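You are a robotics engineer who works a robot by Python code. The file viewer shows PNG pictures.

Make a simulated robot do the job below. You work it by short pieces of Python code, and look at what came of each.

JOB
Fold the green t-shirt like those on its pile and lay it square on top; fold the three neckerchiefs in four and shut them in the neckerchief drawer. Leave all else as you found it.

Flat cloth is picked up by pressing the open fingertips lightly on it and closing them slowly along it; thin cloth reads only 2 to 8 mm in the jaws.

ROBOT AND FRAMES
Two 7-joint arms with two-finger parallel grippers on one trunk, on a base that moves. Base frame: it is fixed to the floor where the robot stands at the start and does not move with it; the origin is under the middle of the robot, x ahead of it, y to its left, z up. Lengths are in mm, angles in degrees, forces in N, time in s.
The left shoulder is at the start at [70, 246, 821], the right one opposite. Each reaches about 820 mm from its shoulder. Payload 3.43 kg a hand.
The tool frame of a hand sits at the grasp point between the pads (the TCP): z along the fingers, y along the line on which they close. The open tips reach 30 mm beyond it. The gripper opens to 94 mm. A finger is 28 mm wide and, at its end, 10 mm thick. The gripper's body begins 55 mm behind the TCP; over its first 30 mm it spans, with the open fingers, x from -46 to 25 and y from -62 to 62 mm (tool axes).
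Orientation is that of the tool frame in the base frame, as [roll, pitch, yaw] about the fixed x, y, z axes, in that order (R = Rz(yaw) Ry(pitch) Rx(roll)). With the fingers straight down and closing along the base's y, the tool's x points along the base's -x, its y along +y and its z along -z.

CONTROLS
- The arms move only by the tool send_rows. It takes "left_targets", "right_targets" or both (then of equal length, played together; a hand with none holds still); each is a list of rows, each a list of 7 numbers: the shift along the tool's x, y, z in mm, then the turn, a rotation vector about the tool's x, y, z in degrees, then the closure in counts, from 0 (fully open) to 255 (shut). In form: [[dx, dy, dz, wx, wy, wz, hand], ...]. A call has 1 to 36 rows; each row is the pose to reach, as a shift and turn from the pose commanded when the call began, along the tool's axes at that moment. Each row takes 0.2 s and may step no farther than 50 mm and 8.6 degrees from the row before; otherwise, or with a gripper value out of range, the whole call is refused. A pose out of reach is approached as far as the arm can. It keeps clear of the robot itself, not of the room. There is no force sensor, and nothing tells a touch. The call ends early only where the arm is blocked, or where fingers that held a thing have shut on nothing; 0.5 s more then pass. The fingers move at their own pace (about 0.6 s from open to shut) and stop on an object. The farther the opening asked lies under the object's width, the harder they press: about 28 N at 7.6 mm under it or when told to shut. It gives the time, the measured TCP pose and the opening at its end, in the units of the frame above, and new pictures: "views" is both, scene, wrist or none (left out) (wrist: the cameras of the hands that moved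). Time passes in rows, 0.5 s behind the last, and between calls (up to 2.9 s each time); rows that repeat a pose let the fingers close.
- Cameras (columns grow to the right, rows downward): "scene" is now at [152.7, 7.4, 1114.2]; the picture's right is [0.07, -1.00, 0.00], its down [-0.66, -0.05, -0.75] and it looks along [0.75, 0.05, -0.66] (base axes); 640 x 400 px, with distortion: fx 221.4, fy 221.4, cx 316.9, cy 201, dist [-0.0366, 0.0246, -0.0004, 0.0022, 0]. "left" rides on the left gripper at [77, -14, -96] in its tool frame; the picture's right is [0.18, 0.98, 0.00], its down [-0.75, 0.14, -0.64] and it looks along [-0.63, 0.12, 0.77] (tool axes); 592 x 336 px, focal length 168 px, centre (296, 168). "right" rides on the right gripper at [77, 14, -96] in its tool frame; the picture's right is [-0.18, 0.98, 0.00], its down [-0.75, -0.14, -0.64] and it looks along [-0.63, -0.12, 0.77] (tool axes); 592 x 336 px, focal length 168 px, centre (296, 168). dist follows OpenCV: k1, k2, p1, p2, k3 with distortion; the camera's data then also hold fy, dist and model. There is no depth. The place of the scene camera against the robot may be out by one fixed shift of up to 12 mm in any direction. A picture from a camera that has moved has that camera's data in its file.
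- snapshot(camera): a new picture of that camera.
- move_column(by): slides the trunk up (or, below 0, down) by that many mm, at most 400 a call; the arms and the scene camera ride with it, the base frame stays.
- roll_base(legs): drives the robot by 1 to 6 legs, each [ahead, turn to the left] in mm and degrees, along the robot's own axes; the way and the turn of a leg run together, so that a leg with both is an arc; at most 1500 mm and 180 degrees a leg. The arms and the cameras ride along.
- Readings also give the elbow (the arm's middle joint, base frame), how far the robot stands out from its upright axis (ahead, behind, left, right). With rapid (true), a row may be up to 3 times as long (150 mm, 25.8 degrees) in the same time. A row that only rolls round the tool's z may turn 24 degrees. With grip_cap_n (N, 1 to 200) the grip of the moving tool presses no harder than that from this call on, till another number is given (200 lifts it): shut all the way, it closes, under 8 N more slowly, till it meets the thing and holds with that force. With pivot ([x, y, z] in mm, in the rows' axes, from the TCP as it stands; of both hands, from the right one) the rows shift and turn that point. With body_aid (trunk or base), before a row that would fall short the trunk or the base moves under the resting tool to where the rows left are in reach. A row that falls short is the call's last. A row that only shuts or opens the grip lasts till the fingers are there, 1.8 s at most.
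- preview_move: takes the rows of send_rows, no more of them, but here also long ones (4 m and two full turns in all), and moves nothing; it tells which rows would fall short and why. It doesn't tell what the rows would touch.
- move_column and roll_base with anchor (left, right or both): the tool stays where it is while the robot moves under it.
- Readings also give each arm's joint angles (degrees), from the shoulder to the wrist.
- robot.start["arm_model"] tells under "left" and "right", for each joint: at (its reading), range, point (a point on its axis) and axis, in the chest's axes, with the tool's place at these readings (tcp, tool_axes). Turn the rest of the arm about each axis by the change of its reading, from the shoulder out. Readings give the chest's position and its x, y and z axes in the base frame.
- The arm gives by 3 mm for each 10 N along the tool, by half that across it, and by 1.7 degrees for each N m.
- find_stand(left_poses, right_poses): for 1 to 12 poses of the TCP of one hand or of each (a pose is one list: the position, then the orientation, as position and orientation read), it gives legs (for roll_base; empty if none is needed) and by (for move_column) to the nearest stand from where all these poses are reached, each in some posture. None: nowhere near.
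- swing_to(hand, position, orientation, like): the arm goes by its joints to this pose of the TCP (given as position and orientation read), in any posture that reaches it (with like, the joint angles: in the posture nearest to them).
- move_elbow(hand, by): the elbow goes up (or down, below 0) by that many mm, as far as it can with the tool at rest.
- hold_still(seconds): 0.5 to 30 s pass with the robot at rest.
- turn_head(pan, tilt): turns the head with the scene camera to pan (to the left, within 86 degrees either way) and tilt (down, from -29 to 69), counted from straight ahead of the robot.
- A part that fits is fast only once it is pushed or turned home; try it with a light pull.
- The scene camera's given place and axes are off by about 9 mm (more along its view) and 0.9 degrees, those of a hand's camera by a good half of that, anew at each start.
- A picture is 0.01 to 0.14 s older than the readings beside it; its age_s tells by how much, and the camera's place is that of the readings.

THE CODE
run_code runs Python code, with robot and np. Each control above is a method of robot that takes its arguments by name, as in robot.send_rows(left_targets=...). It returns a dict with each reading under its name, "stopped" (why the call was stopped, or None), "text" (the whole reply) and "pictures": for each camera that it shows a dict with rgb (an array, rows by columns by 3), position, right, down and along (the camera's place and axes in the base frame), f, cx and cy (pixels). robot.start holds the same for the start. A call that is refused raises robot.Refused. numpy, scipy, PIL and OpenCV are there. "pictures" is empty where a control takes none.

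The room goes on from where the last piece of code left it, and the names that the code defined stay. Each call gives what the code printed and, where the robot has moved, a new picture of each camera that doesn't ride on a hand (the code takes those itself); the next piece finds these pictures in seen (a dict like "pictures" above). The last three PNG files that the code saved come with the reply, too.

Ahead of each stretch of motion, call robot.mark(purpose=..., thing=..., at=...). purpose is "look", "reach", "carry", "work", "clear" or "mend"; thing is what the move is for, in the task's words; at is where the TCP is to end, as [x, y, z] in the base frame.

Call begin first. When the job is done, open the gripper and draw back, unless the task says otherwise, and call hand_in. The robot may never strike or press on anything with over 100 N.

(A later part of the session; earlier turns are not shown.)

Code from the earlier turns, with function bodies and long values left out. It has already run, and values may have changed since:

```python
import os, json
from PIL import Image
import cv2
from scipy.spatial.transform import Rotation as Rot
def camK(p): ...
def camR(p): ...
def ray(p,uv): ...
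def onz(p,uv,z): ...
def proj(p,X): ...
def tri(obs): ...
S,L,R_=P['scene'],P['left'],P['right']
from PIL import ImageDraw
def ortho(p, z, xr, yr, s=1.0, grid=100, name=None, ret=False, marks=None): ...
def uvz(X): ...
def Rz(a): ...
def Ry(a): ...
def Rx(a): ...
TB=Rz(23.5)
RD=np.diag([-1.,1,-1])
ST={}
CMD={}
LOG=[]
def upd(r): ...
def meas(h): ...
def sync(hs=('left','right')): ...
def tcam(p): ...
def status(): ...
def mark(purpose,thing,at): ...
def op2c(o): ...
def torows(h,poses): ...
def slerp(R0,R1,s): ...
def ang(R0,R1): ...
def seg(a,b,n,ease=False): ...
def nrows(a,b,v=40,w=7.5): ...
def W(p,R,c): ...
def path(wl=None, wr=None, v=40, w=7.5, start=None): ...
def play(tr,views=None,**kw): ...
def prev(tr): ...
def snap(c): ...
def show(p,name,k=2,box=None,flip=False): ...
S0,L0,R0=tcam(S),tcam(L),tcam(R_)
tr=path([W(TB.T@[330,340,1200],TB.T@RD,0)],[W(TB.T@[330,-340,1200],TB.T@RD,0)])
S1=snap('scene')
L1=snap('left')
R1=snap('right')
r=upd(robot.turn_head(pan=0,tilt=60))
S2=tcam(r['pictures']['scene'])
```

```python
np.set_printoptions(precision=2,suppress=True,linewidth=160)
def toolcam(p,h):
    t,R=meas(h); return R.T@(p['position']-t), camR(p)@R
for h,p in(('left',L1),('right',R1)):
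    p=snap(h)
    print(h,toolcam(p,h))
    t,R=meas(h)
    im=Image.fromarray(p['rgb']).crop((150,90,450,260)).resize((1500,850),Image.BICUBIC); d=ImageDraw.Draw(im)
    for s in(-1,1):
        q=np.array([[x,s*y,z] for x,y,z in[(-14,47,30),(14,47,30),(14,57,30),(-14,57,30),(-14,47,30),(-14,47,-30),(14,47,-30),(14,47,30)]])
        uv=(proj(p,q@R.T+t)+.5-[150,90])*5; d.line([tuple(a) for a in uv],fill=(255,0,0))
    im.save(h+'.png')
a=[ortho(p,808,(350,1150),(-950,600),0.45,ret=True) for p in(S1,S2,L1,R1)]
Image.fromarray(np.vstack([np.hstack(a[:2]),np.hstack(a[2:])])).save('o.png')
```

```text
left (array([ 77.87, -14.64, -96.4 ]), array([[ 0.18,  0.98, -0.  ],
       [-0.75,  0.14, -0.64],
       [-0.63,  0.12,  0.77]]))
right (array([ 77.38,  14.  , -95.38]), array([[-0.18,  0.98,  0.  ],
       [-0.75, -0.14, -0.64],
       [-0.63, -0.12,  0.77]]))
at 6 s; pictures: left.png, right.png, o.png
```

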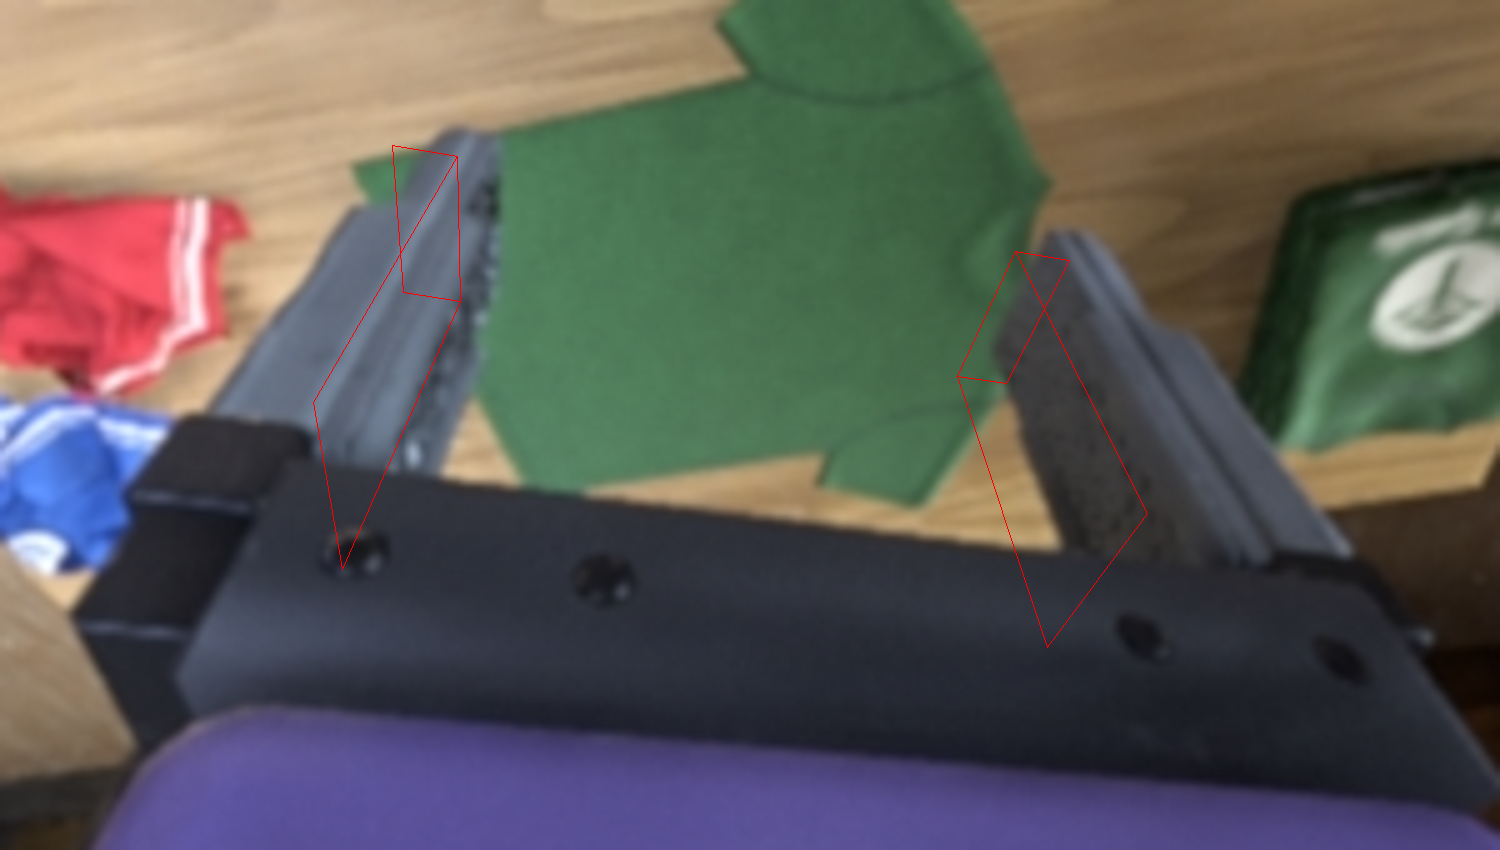

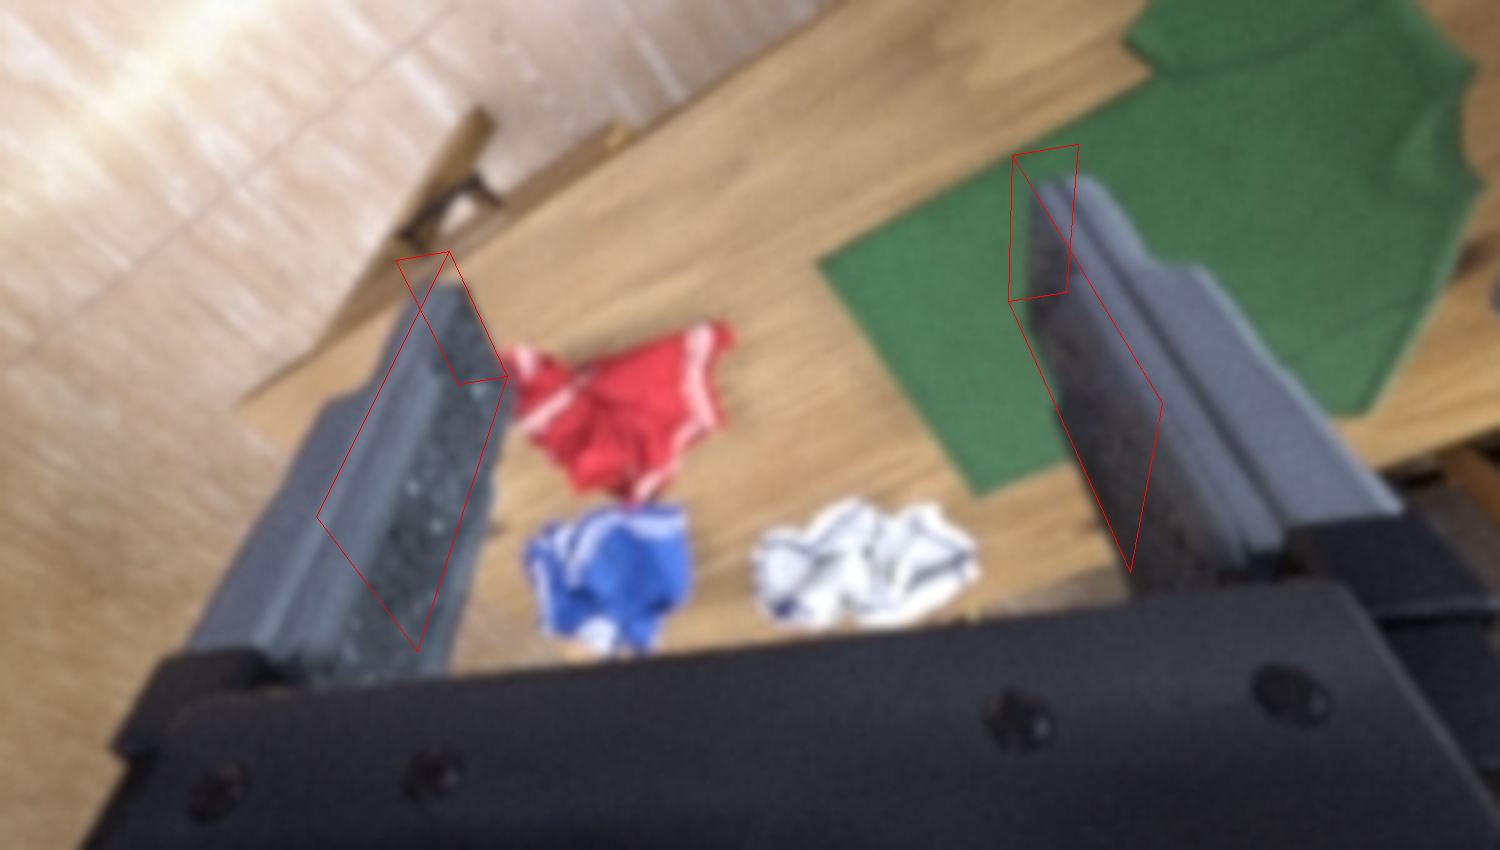

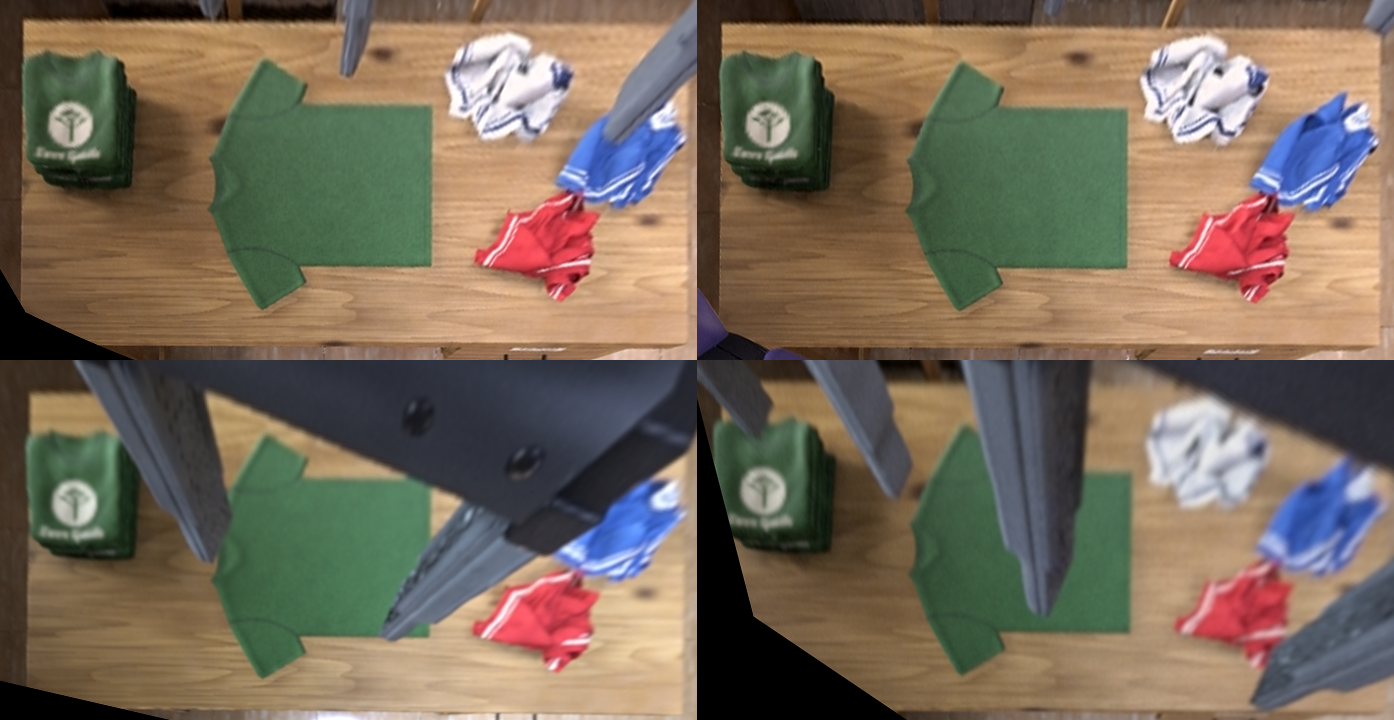

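```python
from scipy.optimize import least_squares
CAL={'scene':np.zeros(6),'left':np.zeros(6),'right':np.zeros(6)}
def corr(p,name,x=None):
    x=CAL[name] if x is None else x
    R=camR(p); Rn=Rot.from_rotvec(x[3:],degrees=True).as_matrix()@R
    q=dict(p); q['position']=p['position']+R.T@x[:3]; q['right'],q['down'],q['along']=Rn
    return q
XR,YR=(350,1150),(-950,600)
def o2w(r,c,s,xr=XR,yr=YR): return np.array([xr[1]-(r+.5)/s,yr[1]-(c+.5)/s])
def feat(img):
    f=img.astype(np.float32)+8; return np.dstack([np.log(f[...,0]/f[...,1])*2,np.log(f.mean(2))]).astype(np.float32)
def match(pa,pb,pts,z,s=0.5,hw=22,sr=22,thr=0.88):
    A=feat(ortho(pa,z,XR,YR,s,ret=True,grid=0));B=feat(ortho(pb,z,XR,YR,s,ret=True,grid=0)); out={}
    for i,(x,y) in enumerate(pts):
        r=int(round((XR[1]-x)*s-.5));c=int(round((YR[1]-y)*s-.5))
        if min(r,c)<hw+sr or r+hw+sr>=A.shape[0] or c+hw+sr>=A.shape[1]: continue
        M=cv2.matchTemplate(B[r-hw-sr:r+hw+sr+1,c-hw-sr:c+hw+sr+1],A[r-hw:r+hw+1,c-hw:c+hw+1],cv2.TM_CCOEFF_NORMED)
        a,b=np.unravel_index(M.argmax(),M.shape)
        if M[a,b]<thr or min(a,b)==0 or max(a,b)==2*sr: continue
        da=.5*(M[a-1,b]-M[a+1,b])/(M[a-1,b]-2*M[a,b]+M[a+1,b]);db=.5*(M[a,b-1]-M[a,b+1])/(M[a,b-1]-2*M[a,b]+M[a,b+1])
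        wa=o2w(r,c,s);wb=o2w(r+a+da-sr,c+b+db-sr,s)
        out[i]=(proj(pa,[*wa,z])[0],proj(pb,[*wb,z])[0],M[a,b],wb-wa)
    return out
FP=[(560,-358),(918,-358),(468,18),(540,-70),(685,130),(800,130),(1015,12),(945,-75),(1030,-245),(660,-840),(870,110)]
OBS=[]
for nm,cn,p in[('S0','scene',S0),('S2','scene',S2),('L0','left',L0),('L1','left',L1),('R0','right',R0),('R1','right',R1)]:
    m=match(S1,p,FP,808)
    print(nm,{i:(round(float(v[2]),2),v[3].round(0).tolist()) for i,v in m.items()})
    for i,v in m.items(): OBS.append(('scene',S1,v[0],cn,p,v[1],nm,i))
show(S1,'a.png',6,(170,130,310,200)); show(S1,'b.png',6,(385,130,565,200))
```

```text
S0 {0: (0.99, [-3.0, 0.0]), 1: (0.97, [-7.0, 2.0]), 2: (0.99, [-2.0, -1.0]), 3: (0.96, [-3.0, -1.0]), 4: (0.99, [-3.0, -1.0]), 5: (0.97, [-7.0, -1.0]), 9: (0.95, [-4.0, 5.0])}
S2 {0: (1.0, [-5.0, 3.0]), 1: (0.99, [-7.0, 4.0]), 2: (0.99, [-3.0, -0.0]), 3: (0.99, [-4.0, 1.0]), 4: (1.0, [-4.0, -1.0]), 5: (1.0, [-5.0, -1.0]), 6: (1.0, [-7.0, -0.0]), 7: (1.0, [-6.0, 0.0]), 9: (0.98, [-6.0, 8.0]), 10: (1.0, [-7.0, -1.0])}
L0 {2: (0.99, [-24.0, -1.0]), 3: (0.99, [-28.0, 3.0])}
L1 {0: (0.89, [-26.0, 1.0]), 2: (0.99, [-20.0, -1.0]), 3: (0.99, [-22.0, 2.0]), 4: (0.99, [-26.0, -6.0]), 6: (0.96, [-39.0, -3.0]), 7: (0.99, [-32.0, -0.0]), 9: (0.93, [-29.0, 6.0])}
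R0 {0: (0.99, [-18.0, -4.0]), 2: (0.99, [-17.0, -7.0]), 3: (0.91, [-18.0, -8.0]), 6: (0.91, [-15.0, -0.0])}
R1 {0: (0.99, [-13.0, -3.0]), 1: (0.99, [-17.0, -5.0]), 2: (0.99, [-12.0, -5.0]), 3: (0.99, [-12.0, -3.0]), 4: (0.99, [-13.0, -8.0]), 5: (1.0, [-13.0, -8.0]), 6: (0.92, [-18.0, -3.0]), 10: (0.97, [-12.0, -8.0])}
at 6 s; pictures: a.png, b.png
```

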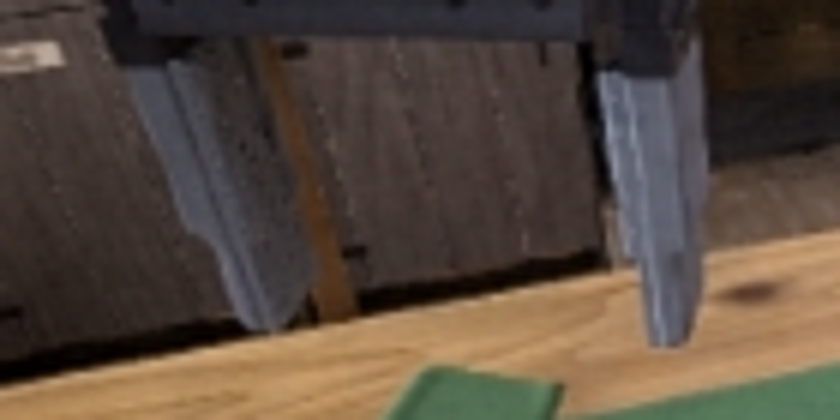

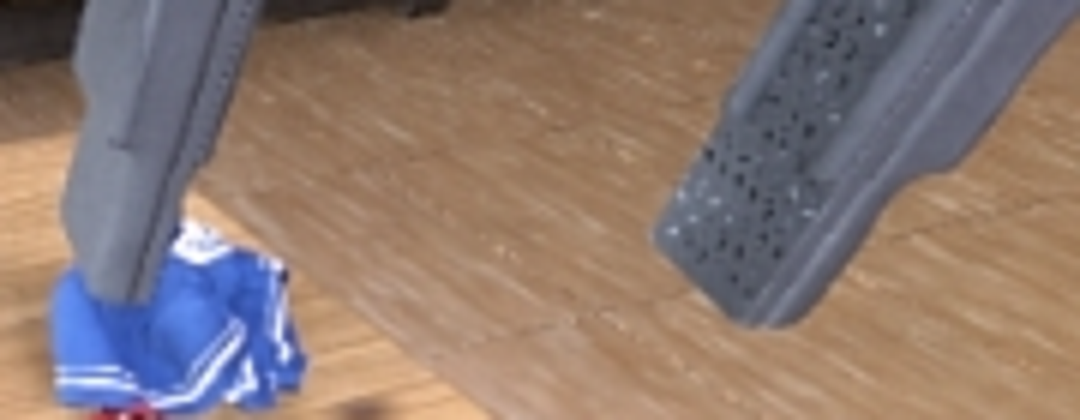

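```python
FIX=[]
def tp(h,q): t,R=meas(h); return t+R@np.array(q,float)
c5=lambda a:np.array(a)/5+[150,90]-.5
Ln,Rn=snap('left'),snap('right')
for q,a in[((14,-47,30),(500,133)),((14,47,30),(1045,232)),((-14,47,30),(992,352))]: FIX.append(('left',Ln,c5(a),tp('left',q)))
for q,a in[((14,-47,30),(462,284)),((14,47,30),(1032,183)),((-14,47,30),(1030,325))]: FIX.append(('right',Rn,c5(a),tp('right',q)))
for q,a in[((14,47,30),(278,333)),((-14,47,30),(319,280)),((14,-47,30),(649,348))]: FIX.append(('scene',S1,np.array(a)/6+[170,130]-.5,tp('left',q)))
for q,a in[((14,47,30),(150,304)),((14,-47,30),(735,326)),((-14,-47,30),(650,238))]: FIX.append(('scene',S1,np.array(a)/6+[385,130]-.5,tp('right',q)))
def solve(OBS,FIX,z0=808,zs=50):
    def un(x): return {'scene':x[:6],'left':x[6:12],'right':x[12:18]},x[18]
    def res(x):
        C,z=un(x); out=[]
        for o in OBS:
            X=onz(corr(o[1],o[0],C[o[0]]),o[2],z); out+=list((proj(corr(o[4],o[3],C[o[3]]),X)[0]-o[5])/0.5)
        for cn,p,uv,X in FIX: out+=list((proj(corr(p,cn,C[cn]),X)[0]-uv)/1.0)
        out+=list(C['scene']/[7,7,9,.6,.6,.6])+list(C['left']/[4,4,4,.4,.4,.4])+list(C['right']/[4,4,4,.4,.4,.4])+[(z-z0)/zs]
        return np.array(out)
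    s=least_squares(res,np.r_[np.zeros(18),z0],loss='soft_l1')
    C,z=un(s.x); cov=np.linalg.inv(s.jac.T@s.jac)
    print(C,z,'sd z',np.sqrt(cov[18,18])); r=res(s.x); print('obs rms px',np.sqrt(np.mean(r[:2*len(OBS)]**2))*.5,'fix',r[2*len(OBS):2*len(OBS)+2*len(FIX)].round(1))
    return C,z
CAL,ZT=solve(OBS,FIX)
a=[ortho(corr(p,c),ZT,(350,1150),(-950,600),0.45,ret=True) for p,c in((S1,'scene'),(S2,'scene'),(L1,'left'),(R1,'right'))]
ortho(corr(S2,'scene'),ZT,(350,1150),(-450,600),1.3,name='o.png',grid=50)
ortho(corr(L1,'left'),ZT,(350,1150),(-450,600),1.3,name='o2.png',grid=50)
```

```text
{'scene': array([  8.24,  14.35, -11.26,   0.03,  -0.37,  -0.29]), 'left': array([-7.02,  3.85, -2.4 ,  0.16, -0.2 , -0.28]), 'right': array([-2.82, -3.97, -0.81, -0.28,  0.21, -0.2 ])} 800.118413485958 sd z 1.1998111616750728
obs rms px 0.4615905238649706 fix [ 0.2  0.4  0.4 -0.8 -1.   0.2  1.8 -0.7 -0.1  0.4 -0.8  0.4 -0.2  0.2  0.  -1.5 -1.2  0.1  1.1  0.6  0.9  0.7 -0.4 -0.3]
at 6 s; pictures: o.png, o2.png
```

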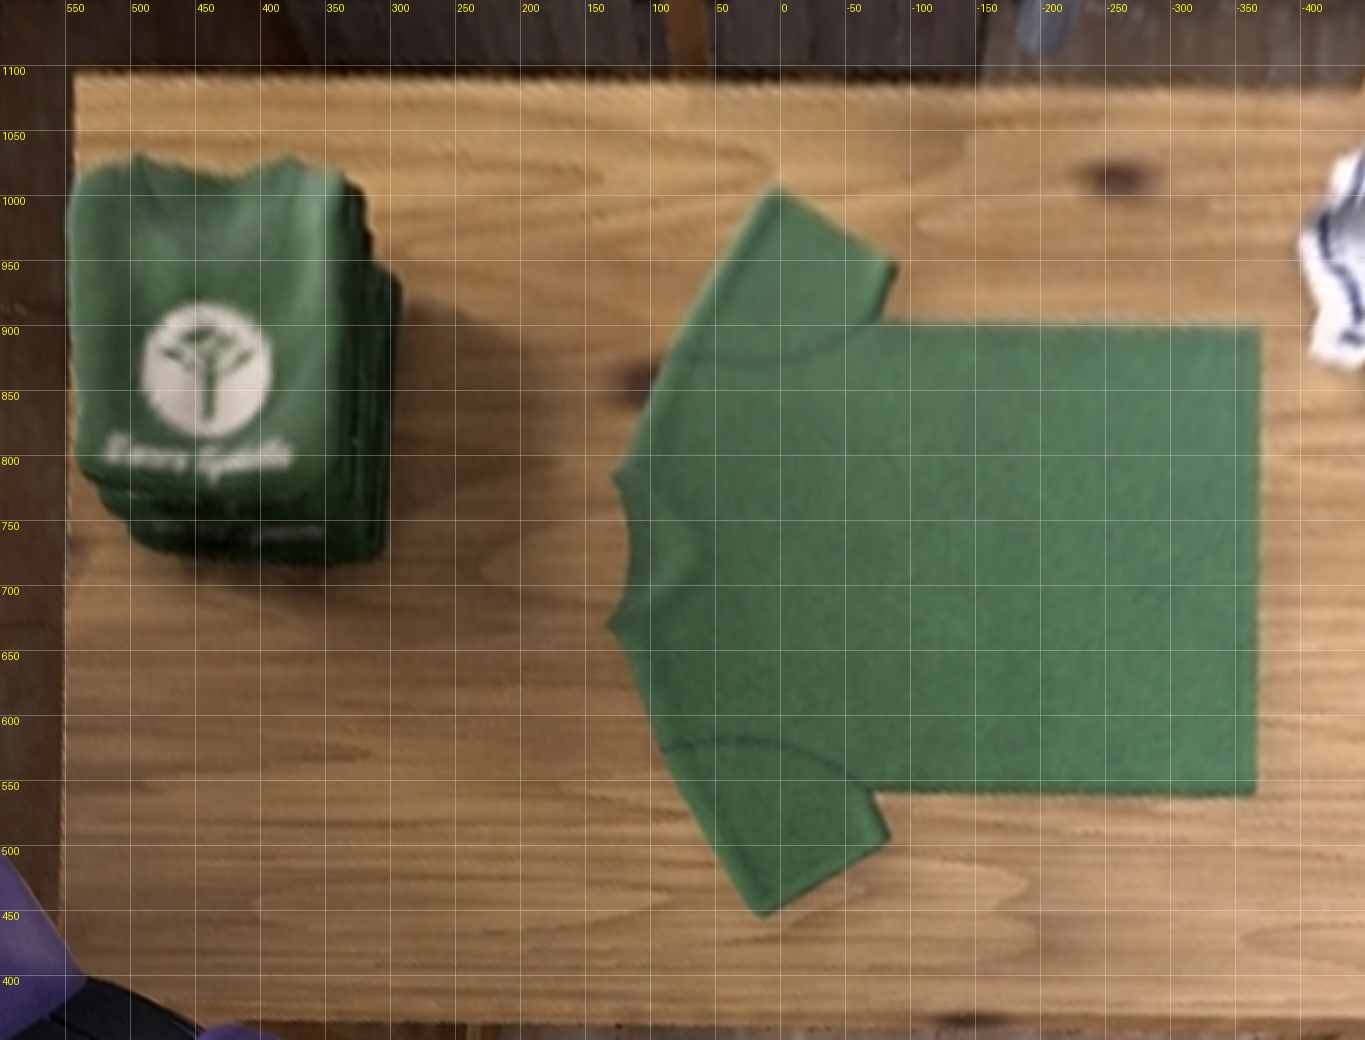

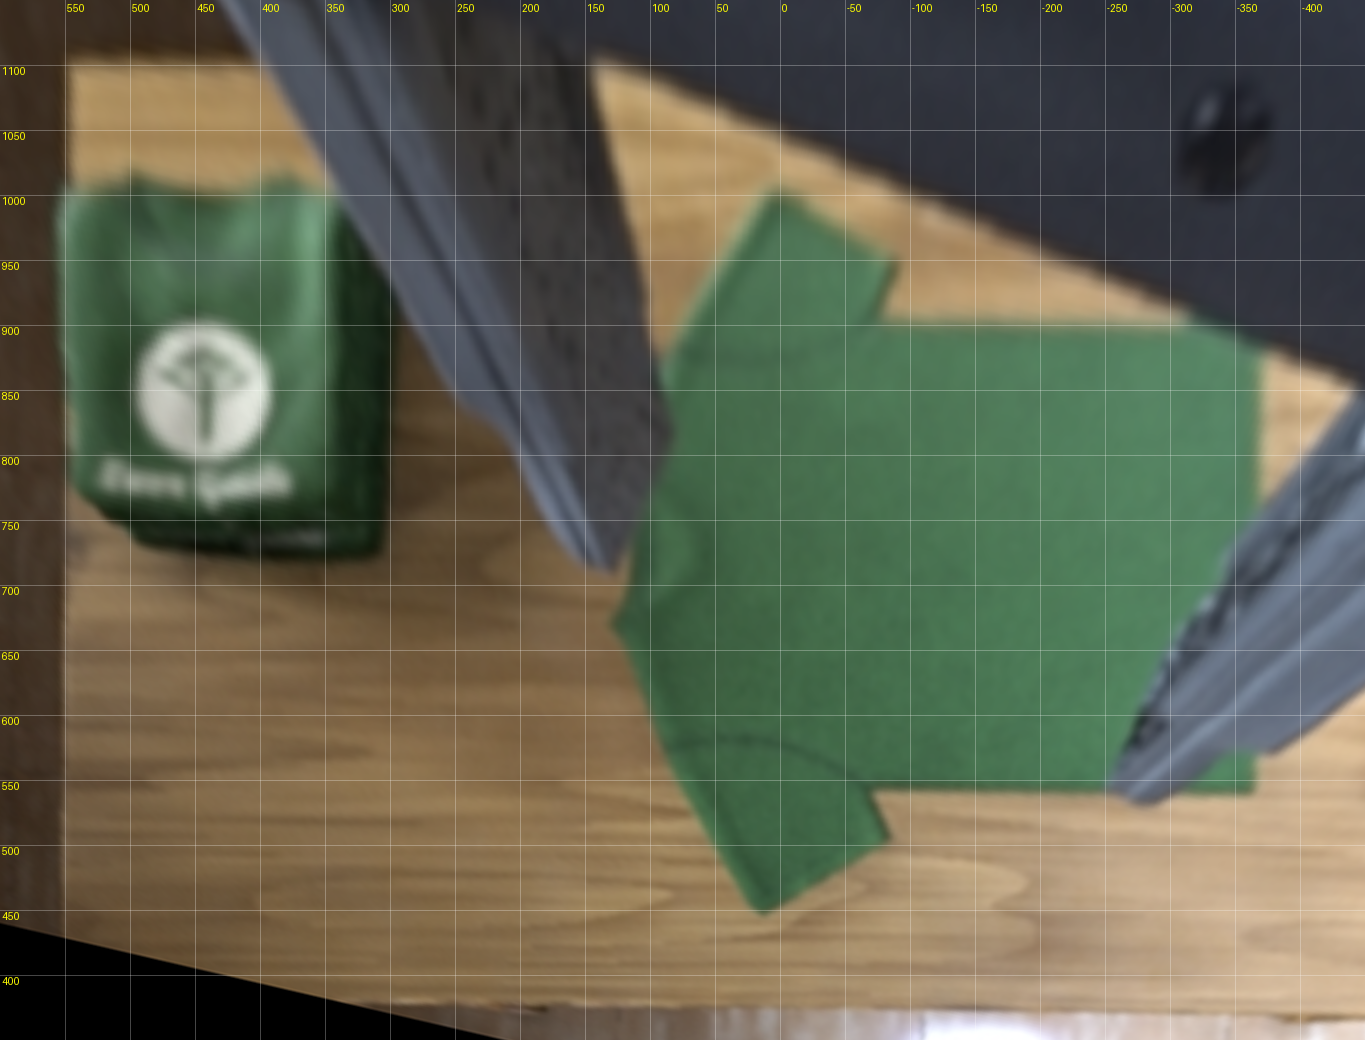

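```python
AM=robot.start['arm_model']
def fk(h,q,jac=False):
    m=AM[h]; R=np.eye(3); t=np.zeros(3); pts=[];axs=[]
    for i in range(7):
        a=np.array(m['axis'][i]);a=a/np.linalg.norm(a);p=np.array(m['point'][i])
        pts.append(R@p+t);axs.append(R@a)
        Ri=Rot.from_rotvec(a*np.radians(q[i]-m['at'][i])).as_matrix()
        t=t+R@(p-Ri@p);R=R@Ri
    P_=R@np.array(m['tcp'])+t; T=R@np.array(m['tool_axes']).T
    if jac:
        J=np.array([np.r_[np.cross(a,P_-p),a*200] for a,p in zip(axs,pts)]).T*np.pi/180
        return P_,T,J,pts
    return P_,T
def ik(h,p,R,q0,it=60):
    q=np.array(q0,float); lim=np.array(AM[h]['range']); mid=lim.mean(1); hw=(lim[:,1]-lim[:,0])/2
    for i in range(it):
        P_,T,J,pts=fk(h,q,True)
        U,_,Vt=np.linalg.svd(R@T.T)
        e=np.r_[p-P_,Rot.from_matrix(U@Vt).as_rotvec()*200]
        Jp=J.T@np.linalg.inv(J@J.T+0.05*np.eye(6))
        g=-((q-mid)/hw)**7*3
        dq=Jp@e+(np.eye(7)-Jp@J)@g*(i<it-10)
        dq*=min(1,10/np.abs(dq).max()); q=np.clip(q+dq,lim[:,0],lim[:,1])
    return q,np.linalg.norm(e),pts[3]
def chk(h,poses,base,q0=None,show_=True):
    # base=(u,v,heading,chest z) in the table frame
    B=Rz(base[2]); o=np.array([base[0],base[1],base[3]]); q=np.array(ST[h+'_joint angles'] if q0 is None else q0,float)
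    for p,R,*_ in poses:
        q,e,el=ik(h,B.T@(np.array(p,float)-o),B.T@R,q)
        if show_: print(h,np.array(p).round(0),'err %.1f'%e,q.round(0),'elbow',(B@el+o).round(0))
    return q
def HR(yaw=0,tu=0,tv=0):
    # fingers down, turned by yaw about the vertical, then leaned so the fingers point towards +u (tu) and +v (tv)
    return Ry(-tu)@Rx(tv)@Rz(yaw)@RD
print(HR(0,30,0)[:,2],HR(0,0,30)[:,2])
for yaw in(90,-90):
    print('yaw',yaw,'camera side',HR(yaw)[:,0])
    q=chk('left',[([465,10,950],HR(yaw/2)),([465,10,830],HR(yaw)),([343,10,930],HR(yaw,20)),([470,10,990],HR(yaw)),([631,10,840],HR(yaw,-20))],(60,-150,0,1151))
    chk('left',[([825,0,830],HR(yaw)),([650,0,990],HR(yaw,20)),([480,0,840],HR(yaw,45))],(190,-150,0,1151),q)
    q=chk('right',[([560,-350,950],HR(yaw/2)),([560,-350,830],HR(yaw)),([410,-350,870],HR(yaw,20)),([470,-350,900],HR(yaw)),([540,-350,840],HR(yaw,-35))],(60,-150,0,1151))
    chk('right',[([720,-350,830],HR(yaw)),([650,-350,900],HR(yaw,20)),([580,-350,840],HR(yaw,45))],(190,-150,0,1151),q)
```

```text
[ 0.5   0.   -0.87] [ 0.    0.5  -0.87]
yaw 90 camera side [-0. -1.  0.]
left [465  10 950] err 0.0 [131.  42.  45. 124. -51. -74. 132.] elbow [ 317.  274. 1286.]
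left [465  10 830] err 0.0 [131.   8.  19. 119. -47. -27. 155.] elbow [ 366.  125. 1319.]
left [343  10 930] err 114.2 [170. -15.  32. 144. -11.   6. 134.] elbow [ 203.    7. 1418.]
left [470  10 990] err 0.0 [160.   7.  18. 123.  -6. -48. 132.] elbow [ 255.  120. 1413.]
left [631  10 840] err 0.0 [103.  -0.  18.  52.  10. -88. 130.] elbow [ 418.   86. 1191.]
left [825   0 830] err 0.0 [104.  -3.  15.  52.  -1. -63. 124.] elbow [ 547.   75. 1193.]
left [650   0 990] err 0.0 [163.  -5.  16. 126. -12. -21. 128.] elbow [ 370.   64. 1419.]
left [480   0 840] err 59.5 [118. -10.  26. 144.  -2.  98.  57.] elbow [ 522.   34. 1262.]
right [ 560 -350  950] err 0.0 [  86.   50.   93.  104.  -57. -110.   44.] elbow [ 337. -601. 1138.]
right [ 560 -350  830] err 0.0 [ 72.  48.  92.  99. -75. -96.  -9.] elbow [ 335. -591. 1084.]
right [ 410 -350  870] err 16.6 [  69.   72.   85.  144. -106.  -93.   17.] elbow [ 238. -663. 1108.]
right [ 470 -350  900] err 0.0 [  82.   61.   87.  124.  -67. -102.    5.] elbow [ 295. -635. 1127.]
right [ 540 -350  840] err 0.0 [  83.   32.   74.   71.  -26. -120.  -12.] elbow [ 388. -526. 1112.]
right [ 720 -350  830] err 0.0 [ 83.  43.  78.  91. -70. -88. -15.] elbow [ 488. -573. 1117.]
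right [ 650 -350  900] err 0.0 [ 91.  61.  76. 126. -92. -85.   5.] elbow [ 424. -637. 1146.]
right [ 580 -350  840] err 0.0 [  75.   68.   61.  142. -152.  -85.   34.] elbow [ 386. -654. 1103.]
yaw -90 camera side [-0.  1.  0.]
left [465  10 950] err 0.0 [107.  52.  70. 124. -56. -95.  53.] elbow [ 323.  308. 1201.]
left [465  10 830] err 0.0 [ 89.  50.  69. 119. -78. -84.   6.] elbow [ 338.  299. 1135.]
left [343  10 930] err 137.6 [ 102.   69.   65.  144.  -91. -100.   37.] elbow [ 257.  358. 1166.]
left [470  10 990] err 0.0 [ 110.   52.   74.  123.  -49. -101.    9.] elbow [ 320.  309. 1211.]
left [631  10 840] err 0.0 [  85.   18.   71.   52.  -36. -108.  -25.] elbow [ 412.  159. 1119.]
left [825   0 830] err 0.0 [ 86.  17.  71.  51. -56. -85. -32.] elbow [ 544.  153. 1121.]
left [650   0 990] err 0.0 [117.  50.  65. 126. -73. -85.  11.] elbow [ 450.  300. 1235.]
left [480   0 840] err 56.2 [  91.   37.   36.  144. -136. -117.   81.] elbow [ 502.  256. 1130.]
right [ 560 -350  950] err 0.0 [109.  48.  65. 104. -52. -92. 125.] elbow [ 338. -592. 1210.]
right [ 560 -350  830] err 0.0 [109.  36.  44.  99. -60. -63. 160.] elbow [ 370. -550. 1211.]
right [ 410 -350  870] err 88.5 [  88.   71.   67.  144. -106.  -87.  172.] elbow [ 251. -661. 1137.]
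right [ 470 -350  900] err 0.0 [129.  44.  36. 124. -60. -66. 171.] elbow [ 315. -587. 1271.]
right [ 540 -350  840] err 0.0 [105.  17.  32.  71.  -3. -97. 142.] elbow [ 409. -464. 1200.]
right [ 720 -350  830] err 0.0 [120.  14.  20.  91. -30. -45. 135.] elbow [ 520. -458. 1267.]
right [ 650 -350  900] err 0.0 [148.  -6.   6. 126. -33.  -2. 133.] elbow [ 437. -361. 1380.]
right [ 580 -350  840] err 0.0 [127.  -3.  10. 142.  -8.  71.  66.] elbow [ 507. -375. 1304.]
at 6 s; pictures: none, as the robot has not moved
```

```python
def robpose():
    x,y,hd=ST['robot x, y, heading']; q=TB.T@np.array([x,y,0]); return np.array([q[0],q[1],hd-23.5])
def snap(c):
    return corr(tcam(robot.snapshot(camera=c)['pictures'][c]),c)
def rawsnap(c): return tcam(robot.snapshot(camera=c)['pictures'][c])
mark('reach','green t-shirt',[466,-28,1270])
r=upd(robot.roll_base(legs=[[0,-45.1],[157,0],[0,68.5]])); sync(); status()
S3r=rawsnap('scene'); S3=corr(S3r,'scene')
ortho(S3,ZT,(300,1150),(-950,600),0.9,name='o.png')
```

```text
left pos [ 465.39  -30.61 1270.4 ] cmd [ 465.39  -30.61 1270.4 ] z-axis [0.0, 0.0, -1.0] y-axis [0.02, 1.0, 0.0] open 94.0 elbow [ 271.18  229.94 1372.  ] q [150.5, 32.2, 67.4, 93.2, 4.8, -126.8, 100.6]
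right pos [ 389.64 -281.08 1342.2 ] cmd [ 389.64 -281.08 1342.2 ] z-axis [0.0, 0.0, -1.0] y-axis [0.01, 1.0, 0.0] open 94.0 elbow [ 230.65 -535.38 1381.  ] q [156.3, 34.8, 76.0, 92.0, 25.7, -147.5, 121.7]
t 12.3 robot [  57.29 -141.59] -0.9 chest z 1151.5 out [460.0, 270.0, 450.0, 460.0] stopped None
at 12 s; pictures: scene, o.png
```

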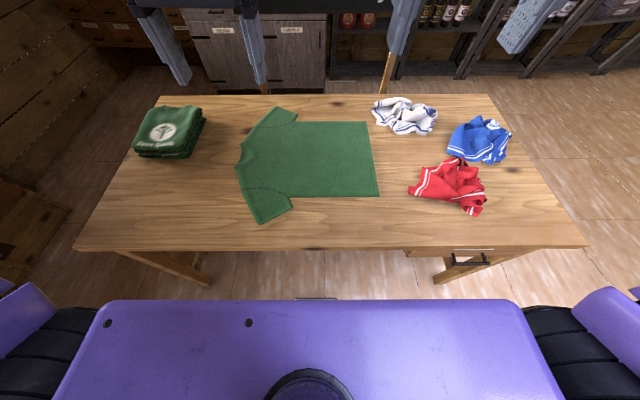

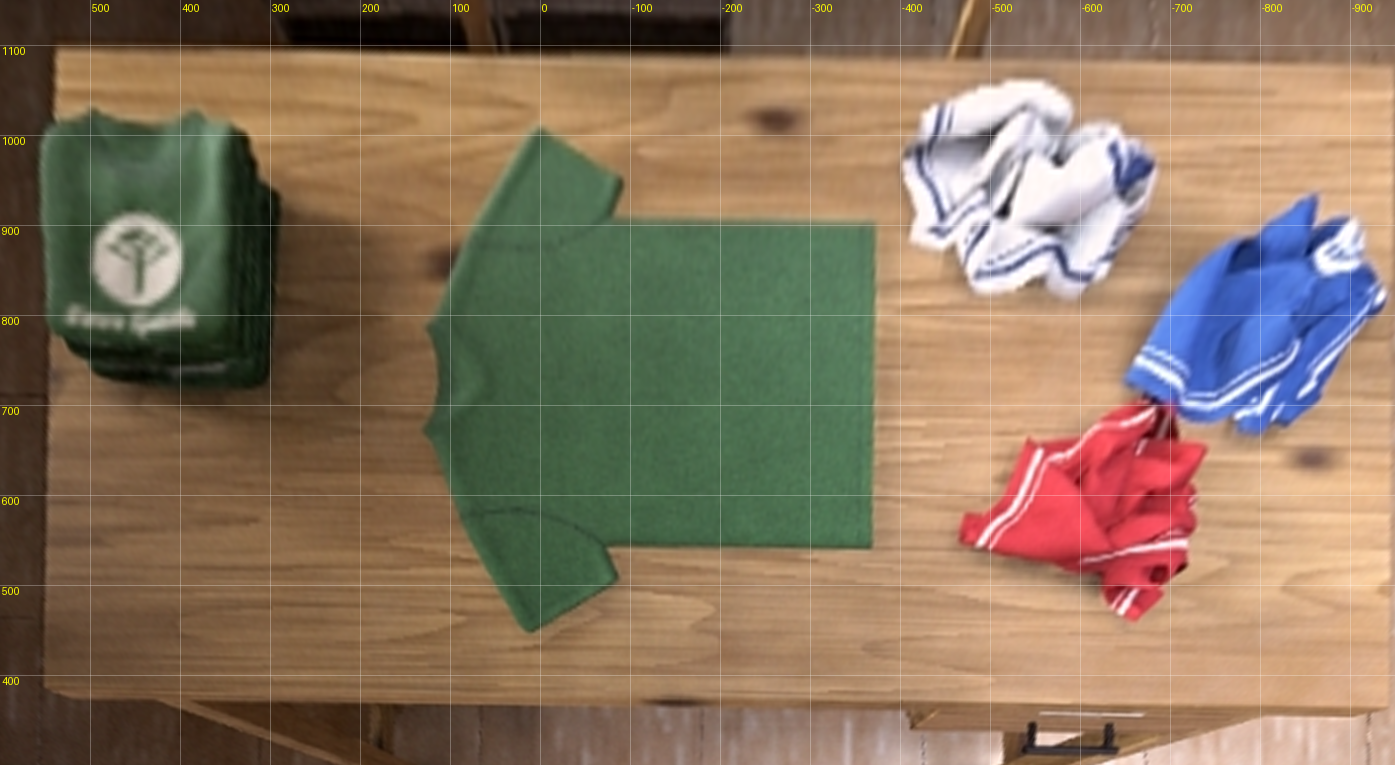

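```python
RL=HR(-90); RR=HR(90); c42=op2c(42)
tr=path([W([480,3,880],RL,c42)],[W([568,-350,880],RR,c42)],v=40)
print(len(tr['left']),prev(tr))
mark('reach','green t-shirt near sleeve and hem corner',[480,3,880])
r=play(tr); status()
L2r,R2r=rawsnap('left'),rawsnap('right'); L2,R2=corr(L2r,'left'),corr(R2r,'right')
show(L2,'a.png',2,flip=True); show(R2,'b.png',2,flip=True)
a=[ortho(L2,ZT,(380,680),(-150,150),2,name='t1.png',grid=50),ortho(R2,ZT,(430,730),(-500,-200),2,name='t2.png',grid=50)]
def side(names,out):
    ims=[Image.open(n) for n in names]; im=Image.new('RGB',(sum(i.width for i in ims),max(i.height for i in ims))); x=0
    for i in ims: im.paste(i,(x,0)); x+=i.width
    im.save(out)
    for n in names: os.remove(n)
side(['t1.png','t2.png'],'o.png')
```

```text
13 every row is in reach
left pos [479.48   3.28 880.  ] cmd [480.   3. 880.] z-axis [-0.0, 0.0, -1.0] y-axis [1.0, -0.0, -0.0] open 42.0 elbow [ 342.59  301.39 1141.  ] q [88.6, 50.2, 77.4, 118.8, -69.3, -94.0, 8.3]
right pos [ 567.49 -349.8   879.8 ] cmd [ 568. -350.  880.] z-axis [0.0, 0.0, -1.0] y-axis [-1.0, -0.0, -0.0] open 42.0 elbow [ 322.08 -578.4  1051.  ] q [60.2, 44.5, 114.1, 98.6, -71.3, -116.7, -3.2]
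t 15.7 robot [  57.29 -141.59] -0.9 chest z 1152.4 out [570.0, 270.0, 520.0, 510.0] stopped None
at 16 s; pictures: scene, a.png, b.png, o.png
```

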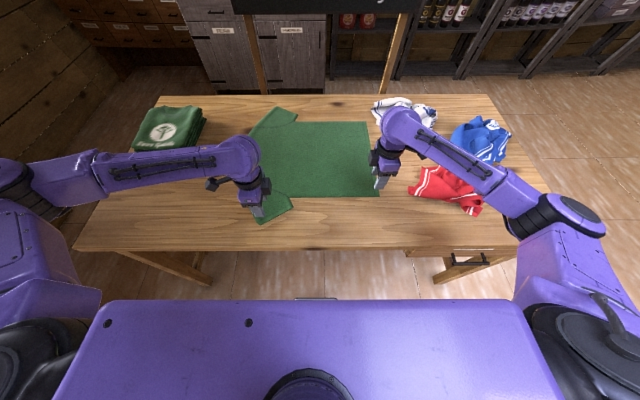

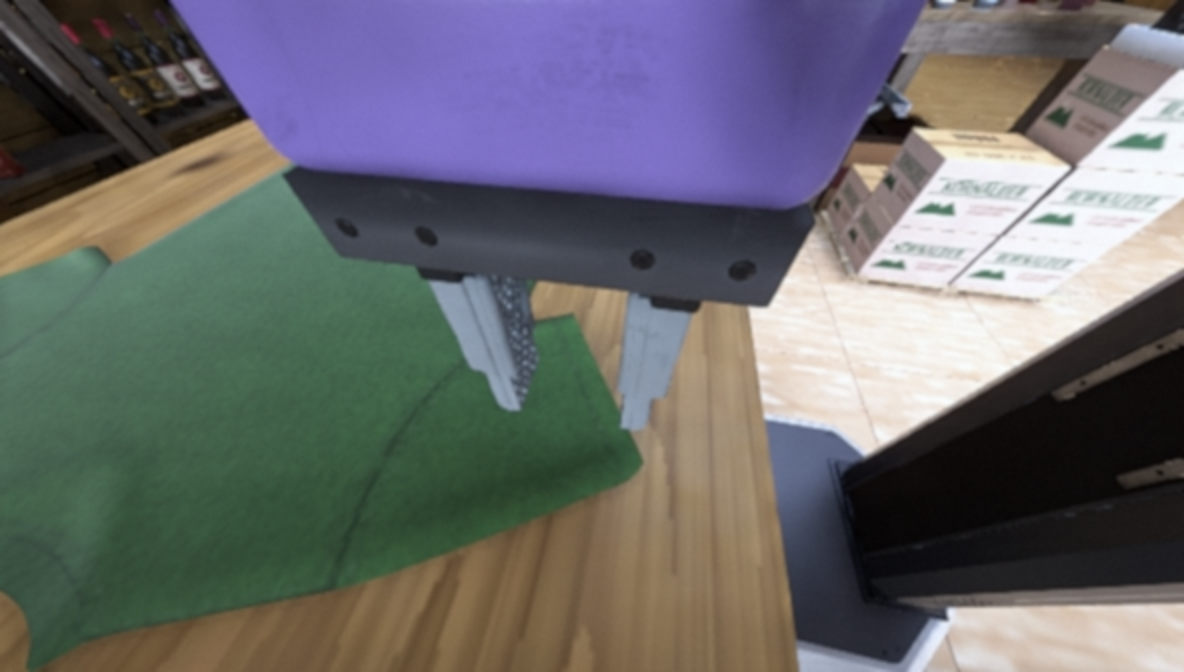

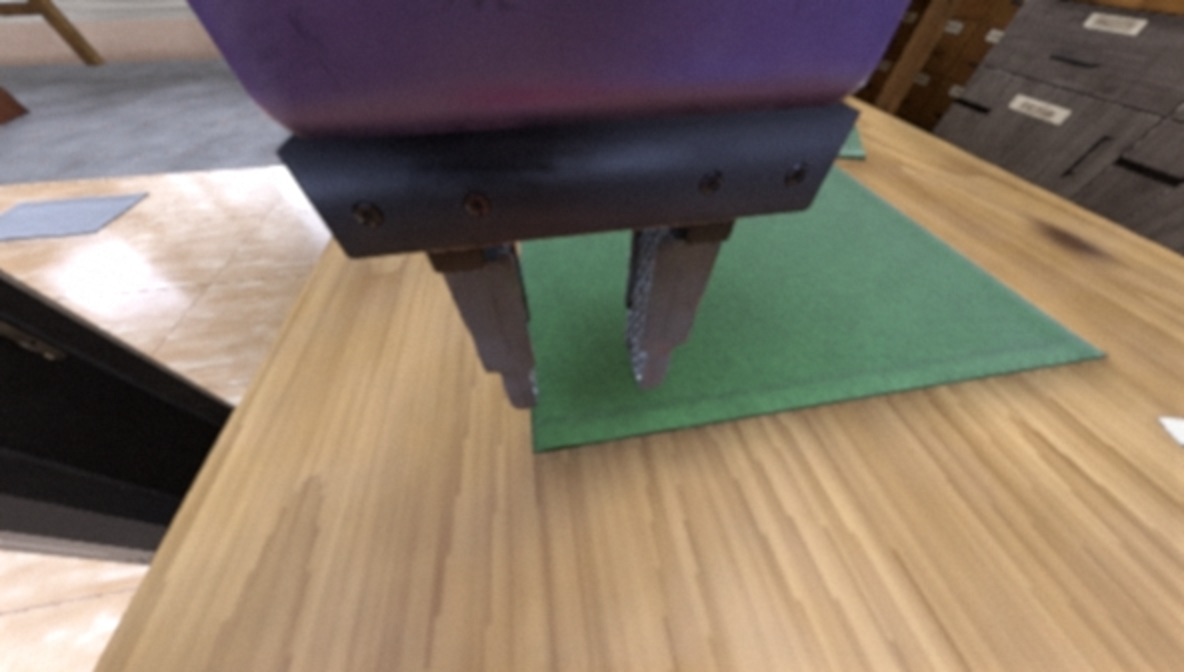

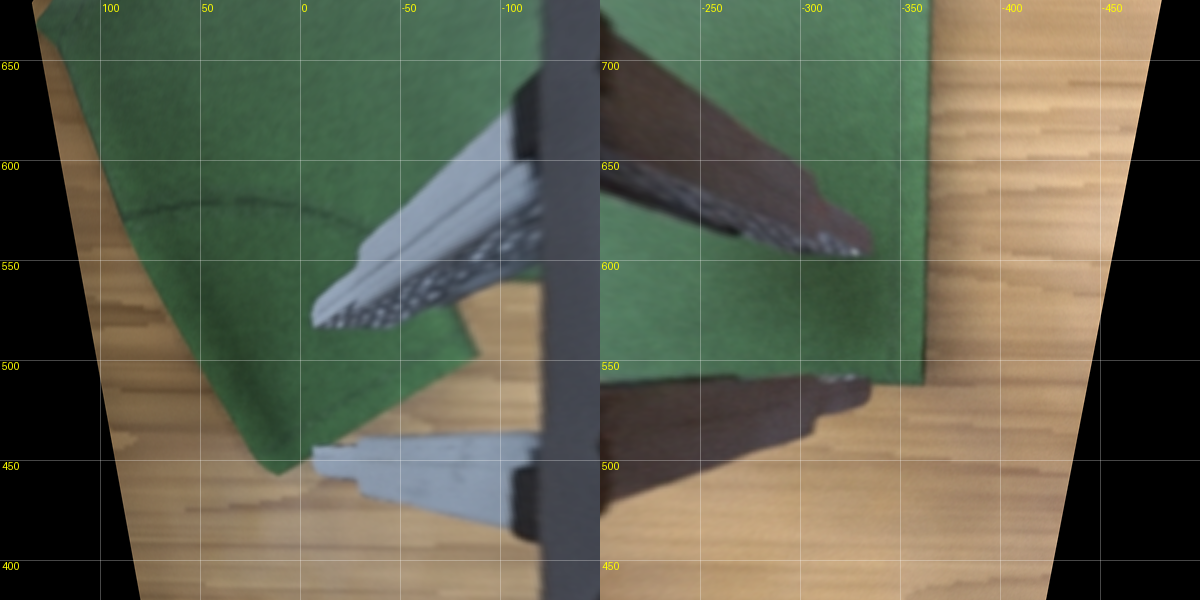

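```python
def addobs(pa,ca,pb,cb,pts,z,tag,thr=0.93,**kw):
    m=match(corr(pa,ca),corr(pb,cb),pts,z,thr=thr,**kw)
    print(tag,{i:(round(float(v[2]),2),v[3].round(1).tolist()) for i,v in m.items()})
    return [(ca,pa,v[0],cb,pb,v[1],tag,i) for i,v in m.items()]
XR,YR=(250,1200),(-1000,650)
FP2=[(540,-369),(901,-372),(450,11),(509,-87),(672,128),(1010,1),(950,-88),(1018,-262)]
n1=addobs(S3r,'scene',L2r,'left',FP2,ZT,'L2',hw=14,sr=10)
n2=addobs(S3r,'scene',R2r,'right',FP2,ZT,'R2',hw=14,sr=10)
L2c=lambda a:(np.array([1184,672])-np.array(a))/2-.5
man=[('scene',S3r,proj(S3,[448,11,ZT])[0],'left',L2r,proj(L2,[442,11,ZT])[0],'m',0),('scene',S3r,proj(S3,[509,-87,ZT])[0],'left',L2r,proj(L2,[502,-90,ZT])[0],'m',1),
('scene',S3r,proj(S3,[542,-369,ZT])[0],'right',R2r,proj(R2,[538,-362,ZT])[0],'m',2),('scene',S3r,proj(S3,[901,-372,ZT])[0],'right',R2r,L2c((1107,355)),'m',3)]
print(onz(R2,L2c((1107,355)),ZT))
C2,Z2=solve(OBS+n1+n2+man,FIX)
print(onz(corr(R2r,'right',C2['right']),man[2][5],Z2),onz(corr(L2r,'left',C2['left']),man[0][5],Z2),onz(corr(S3r,'scene',C2['scene']),man[2][2],Z2),onz(corr(S3r,'scene',C2['scene']),man[0][2],Z2))
```

```text
L2 {2: (0.95, [-4.1, 0.7]), 3: (0.95, [-4.9, -1.0]), 6: (0.96, [3.5, -4.7]), 7: (0.99, [-5.6, 2.8])}
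R2 {0: (0.97, [-2.5, 5.5]), 7: (0.99, [-2.3, -0.3])}
[ 902.87 -367.75  800.12]
{'scene': array([  9.27,  14.71, -12.15,   0.05,  -0.07,  -0.2 ]), 'left': array([-5.56,  4.31, -3.32, -0.  , -0.38, -0.06]), 'right': array([-3.8 , -4.26, -1.77, -0.22, -0.17,  0.08])} 802.81205829224 sd z 0.7077060286531537
obs rms px 0.7214625279706434 fix [-1.6  0.5 -2.2 -0.3 -3.3  0.5  2.2 -0.7 -0.4  1.3 -1.3  1.   0.7 -0.2  1.  -1.8 -0.6 -0.2  1.   0.4  1.1  0.5 -0.1 -0.4]
[ 538.15 -363.72  802.81] [443.78  12.6  802.81] [ 540.18 -365.27  802.81] [445.73  12.92 802.81]
at 16 s; pictures: none, as the robot has not moved
```

```python
CAL,ZT=C2,Z2; OBS=OBS+n1+n2+man
tr=path([W([483,4,842],RL,c42),W([483,4,829],RL,c42)],[W([566,-347,842],RR,c42),W([566,-347,829],RR,c42)],v=[20,7])
mark('reach','green t-shirt near sleeve and hem corner',[483,4,829])
r=play(tr); status()
def hands(k=3,box=(146,40,446,220),out='h.png'):
    global Lp,Rp
    Lp,Rp=snap('left'),snap('right')
    show(Lp,'t1.png',k,box,True); show(Rp,'t2.png',k,box,True); side(['t1.png','t2.png'],out)
hands()
```

```text
left pos [482.75   4.04 832.8 ] cmd [483.   4. 829.] z-axis [0.0, -0.0, -1.0] y-axis [1.0, -0.0, 0.0] open 42.0 elbow [ 347.02  294.01 1122.  ] q [83.9, 48.2, 74.6, 114.9, -76.8, -87.8, 5.5]
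right pos [ 566.   -347.19  832.8 ] cmd [ 566. -347.  829.] z-axis [0.01, -0.0, -1.0] y-axis [-1.0, 0.0, -0.01] open 42.0 elbow [ 317.25 -571.94 1030.  ] q [55.2, 42.9, 113.4, 95.9, -79.4, -110.2, -7.6]
t 17.0 robot [  57.29 -141.59] -0.9 chest z 1152.4 out [560.0, 270.0, 510.0, 500.0] stopped None
at 17 s; pictures: scene, h.png
```

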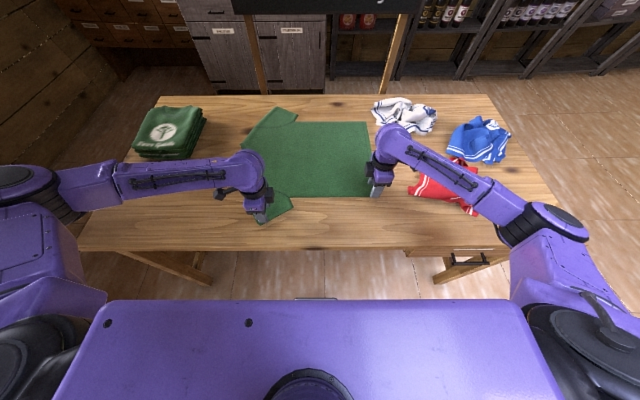

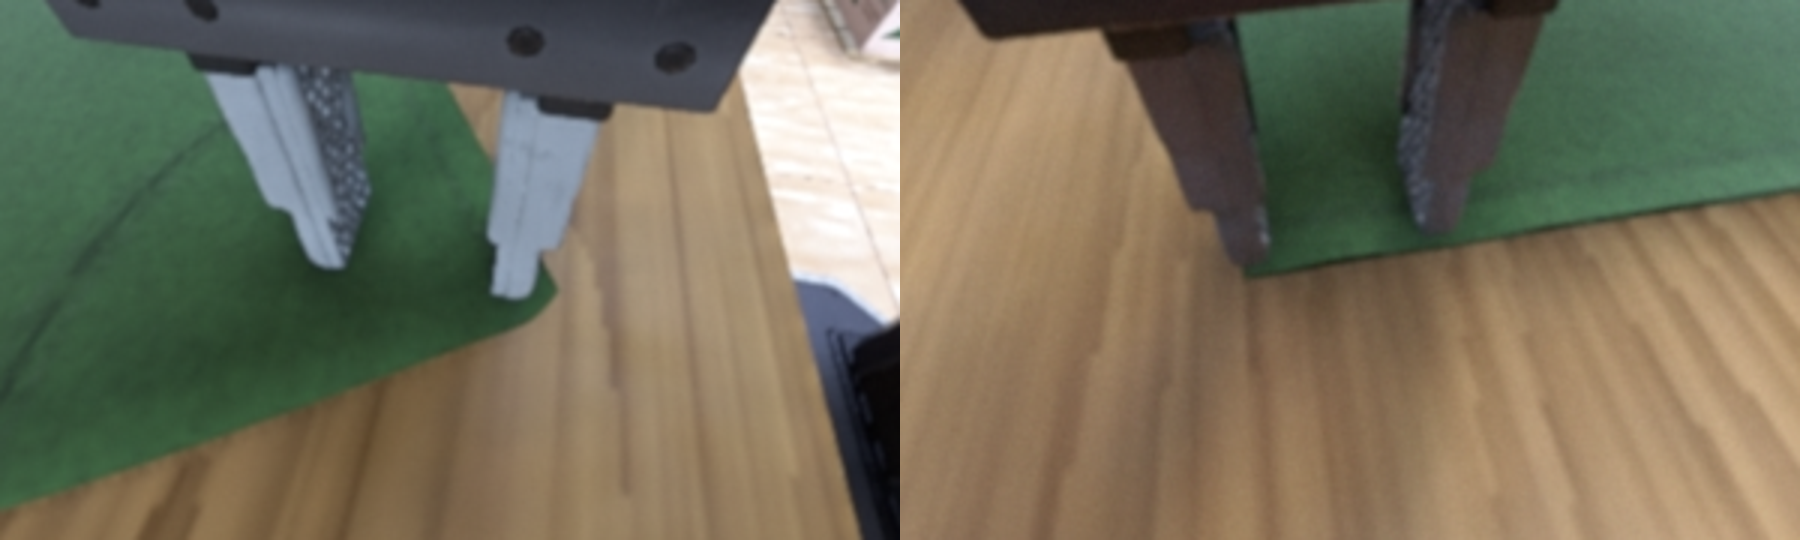

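```python
def pinch_rows(h,d,o0,z=None,shift=1.0,step=6):
    # close from o0; the finger on side d (unit vector) stays still if shift=1
    p,R,_=CMD[h] if isinstance(h,str) else h; p=p.copy()
    if z is not None: p[2]=z
    d=np.array(d,float); out=[]
    os_=list(np.linspace(o0,14,int(np.ceil((o0-14)/step))+1)[1:])
    for o in os_: out.append((p+d*shift*(o0-o)/2,R,op2c(o)))
    out+= [(p+d*shift*(o0-5)/2,R,255.)]*2
    return out
tr={'left':pinch_rows('left',[1,0,0],42,831),'right':pinch_rows('right',[1,0,0],42,831)}
mark('work','green t-shirt: pinch near side',tr['left'][-1][0])
r=play(tr); status(); hands()
```

```text
left pos [500.08   4.03 833.  ] cmd [501.5   4.  831. ] z-axis [-0.0, -0.0, -1.0] y-axis [1.0, -0.0, -0.0] open 3.8 elbow [ 350.41  289.27 1119.  ] q [83.3, 47.0, 76.2, 111.3, -75.5, -88.2, 3.1]
right pos [ 583.33 -346.22  833.1 ] cmd [ 584.5 -347.   831. ] z-axis [0.0, -0.0, -1.0] y-axis [-1.0, -0.0, -0.0] open 4.7 elbow [ 327.02 -562.01 1031.  ] q [57.0, 40.4, 113.0, 91.2, -78.9, -110.3, -9.6]
t 18.7 robot [  57.29 -141.59] -0.9 chest z 1151.2 out [580.0, 270.0, 510.0, 490.0] stopped None
at 19 s; pictures: scene, h.png
```

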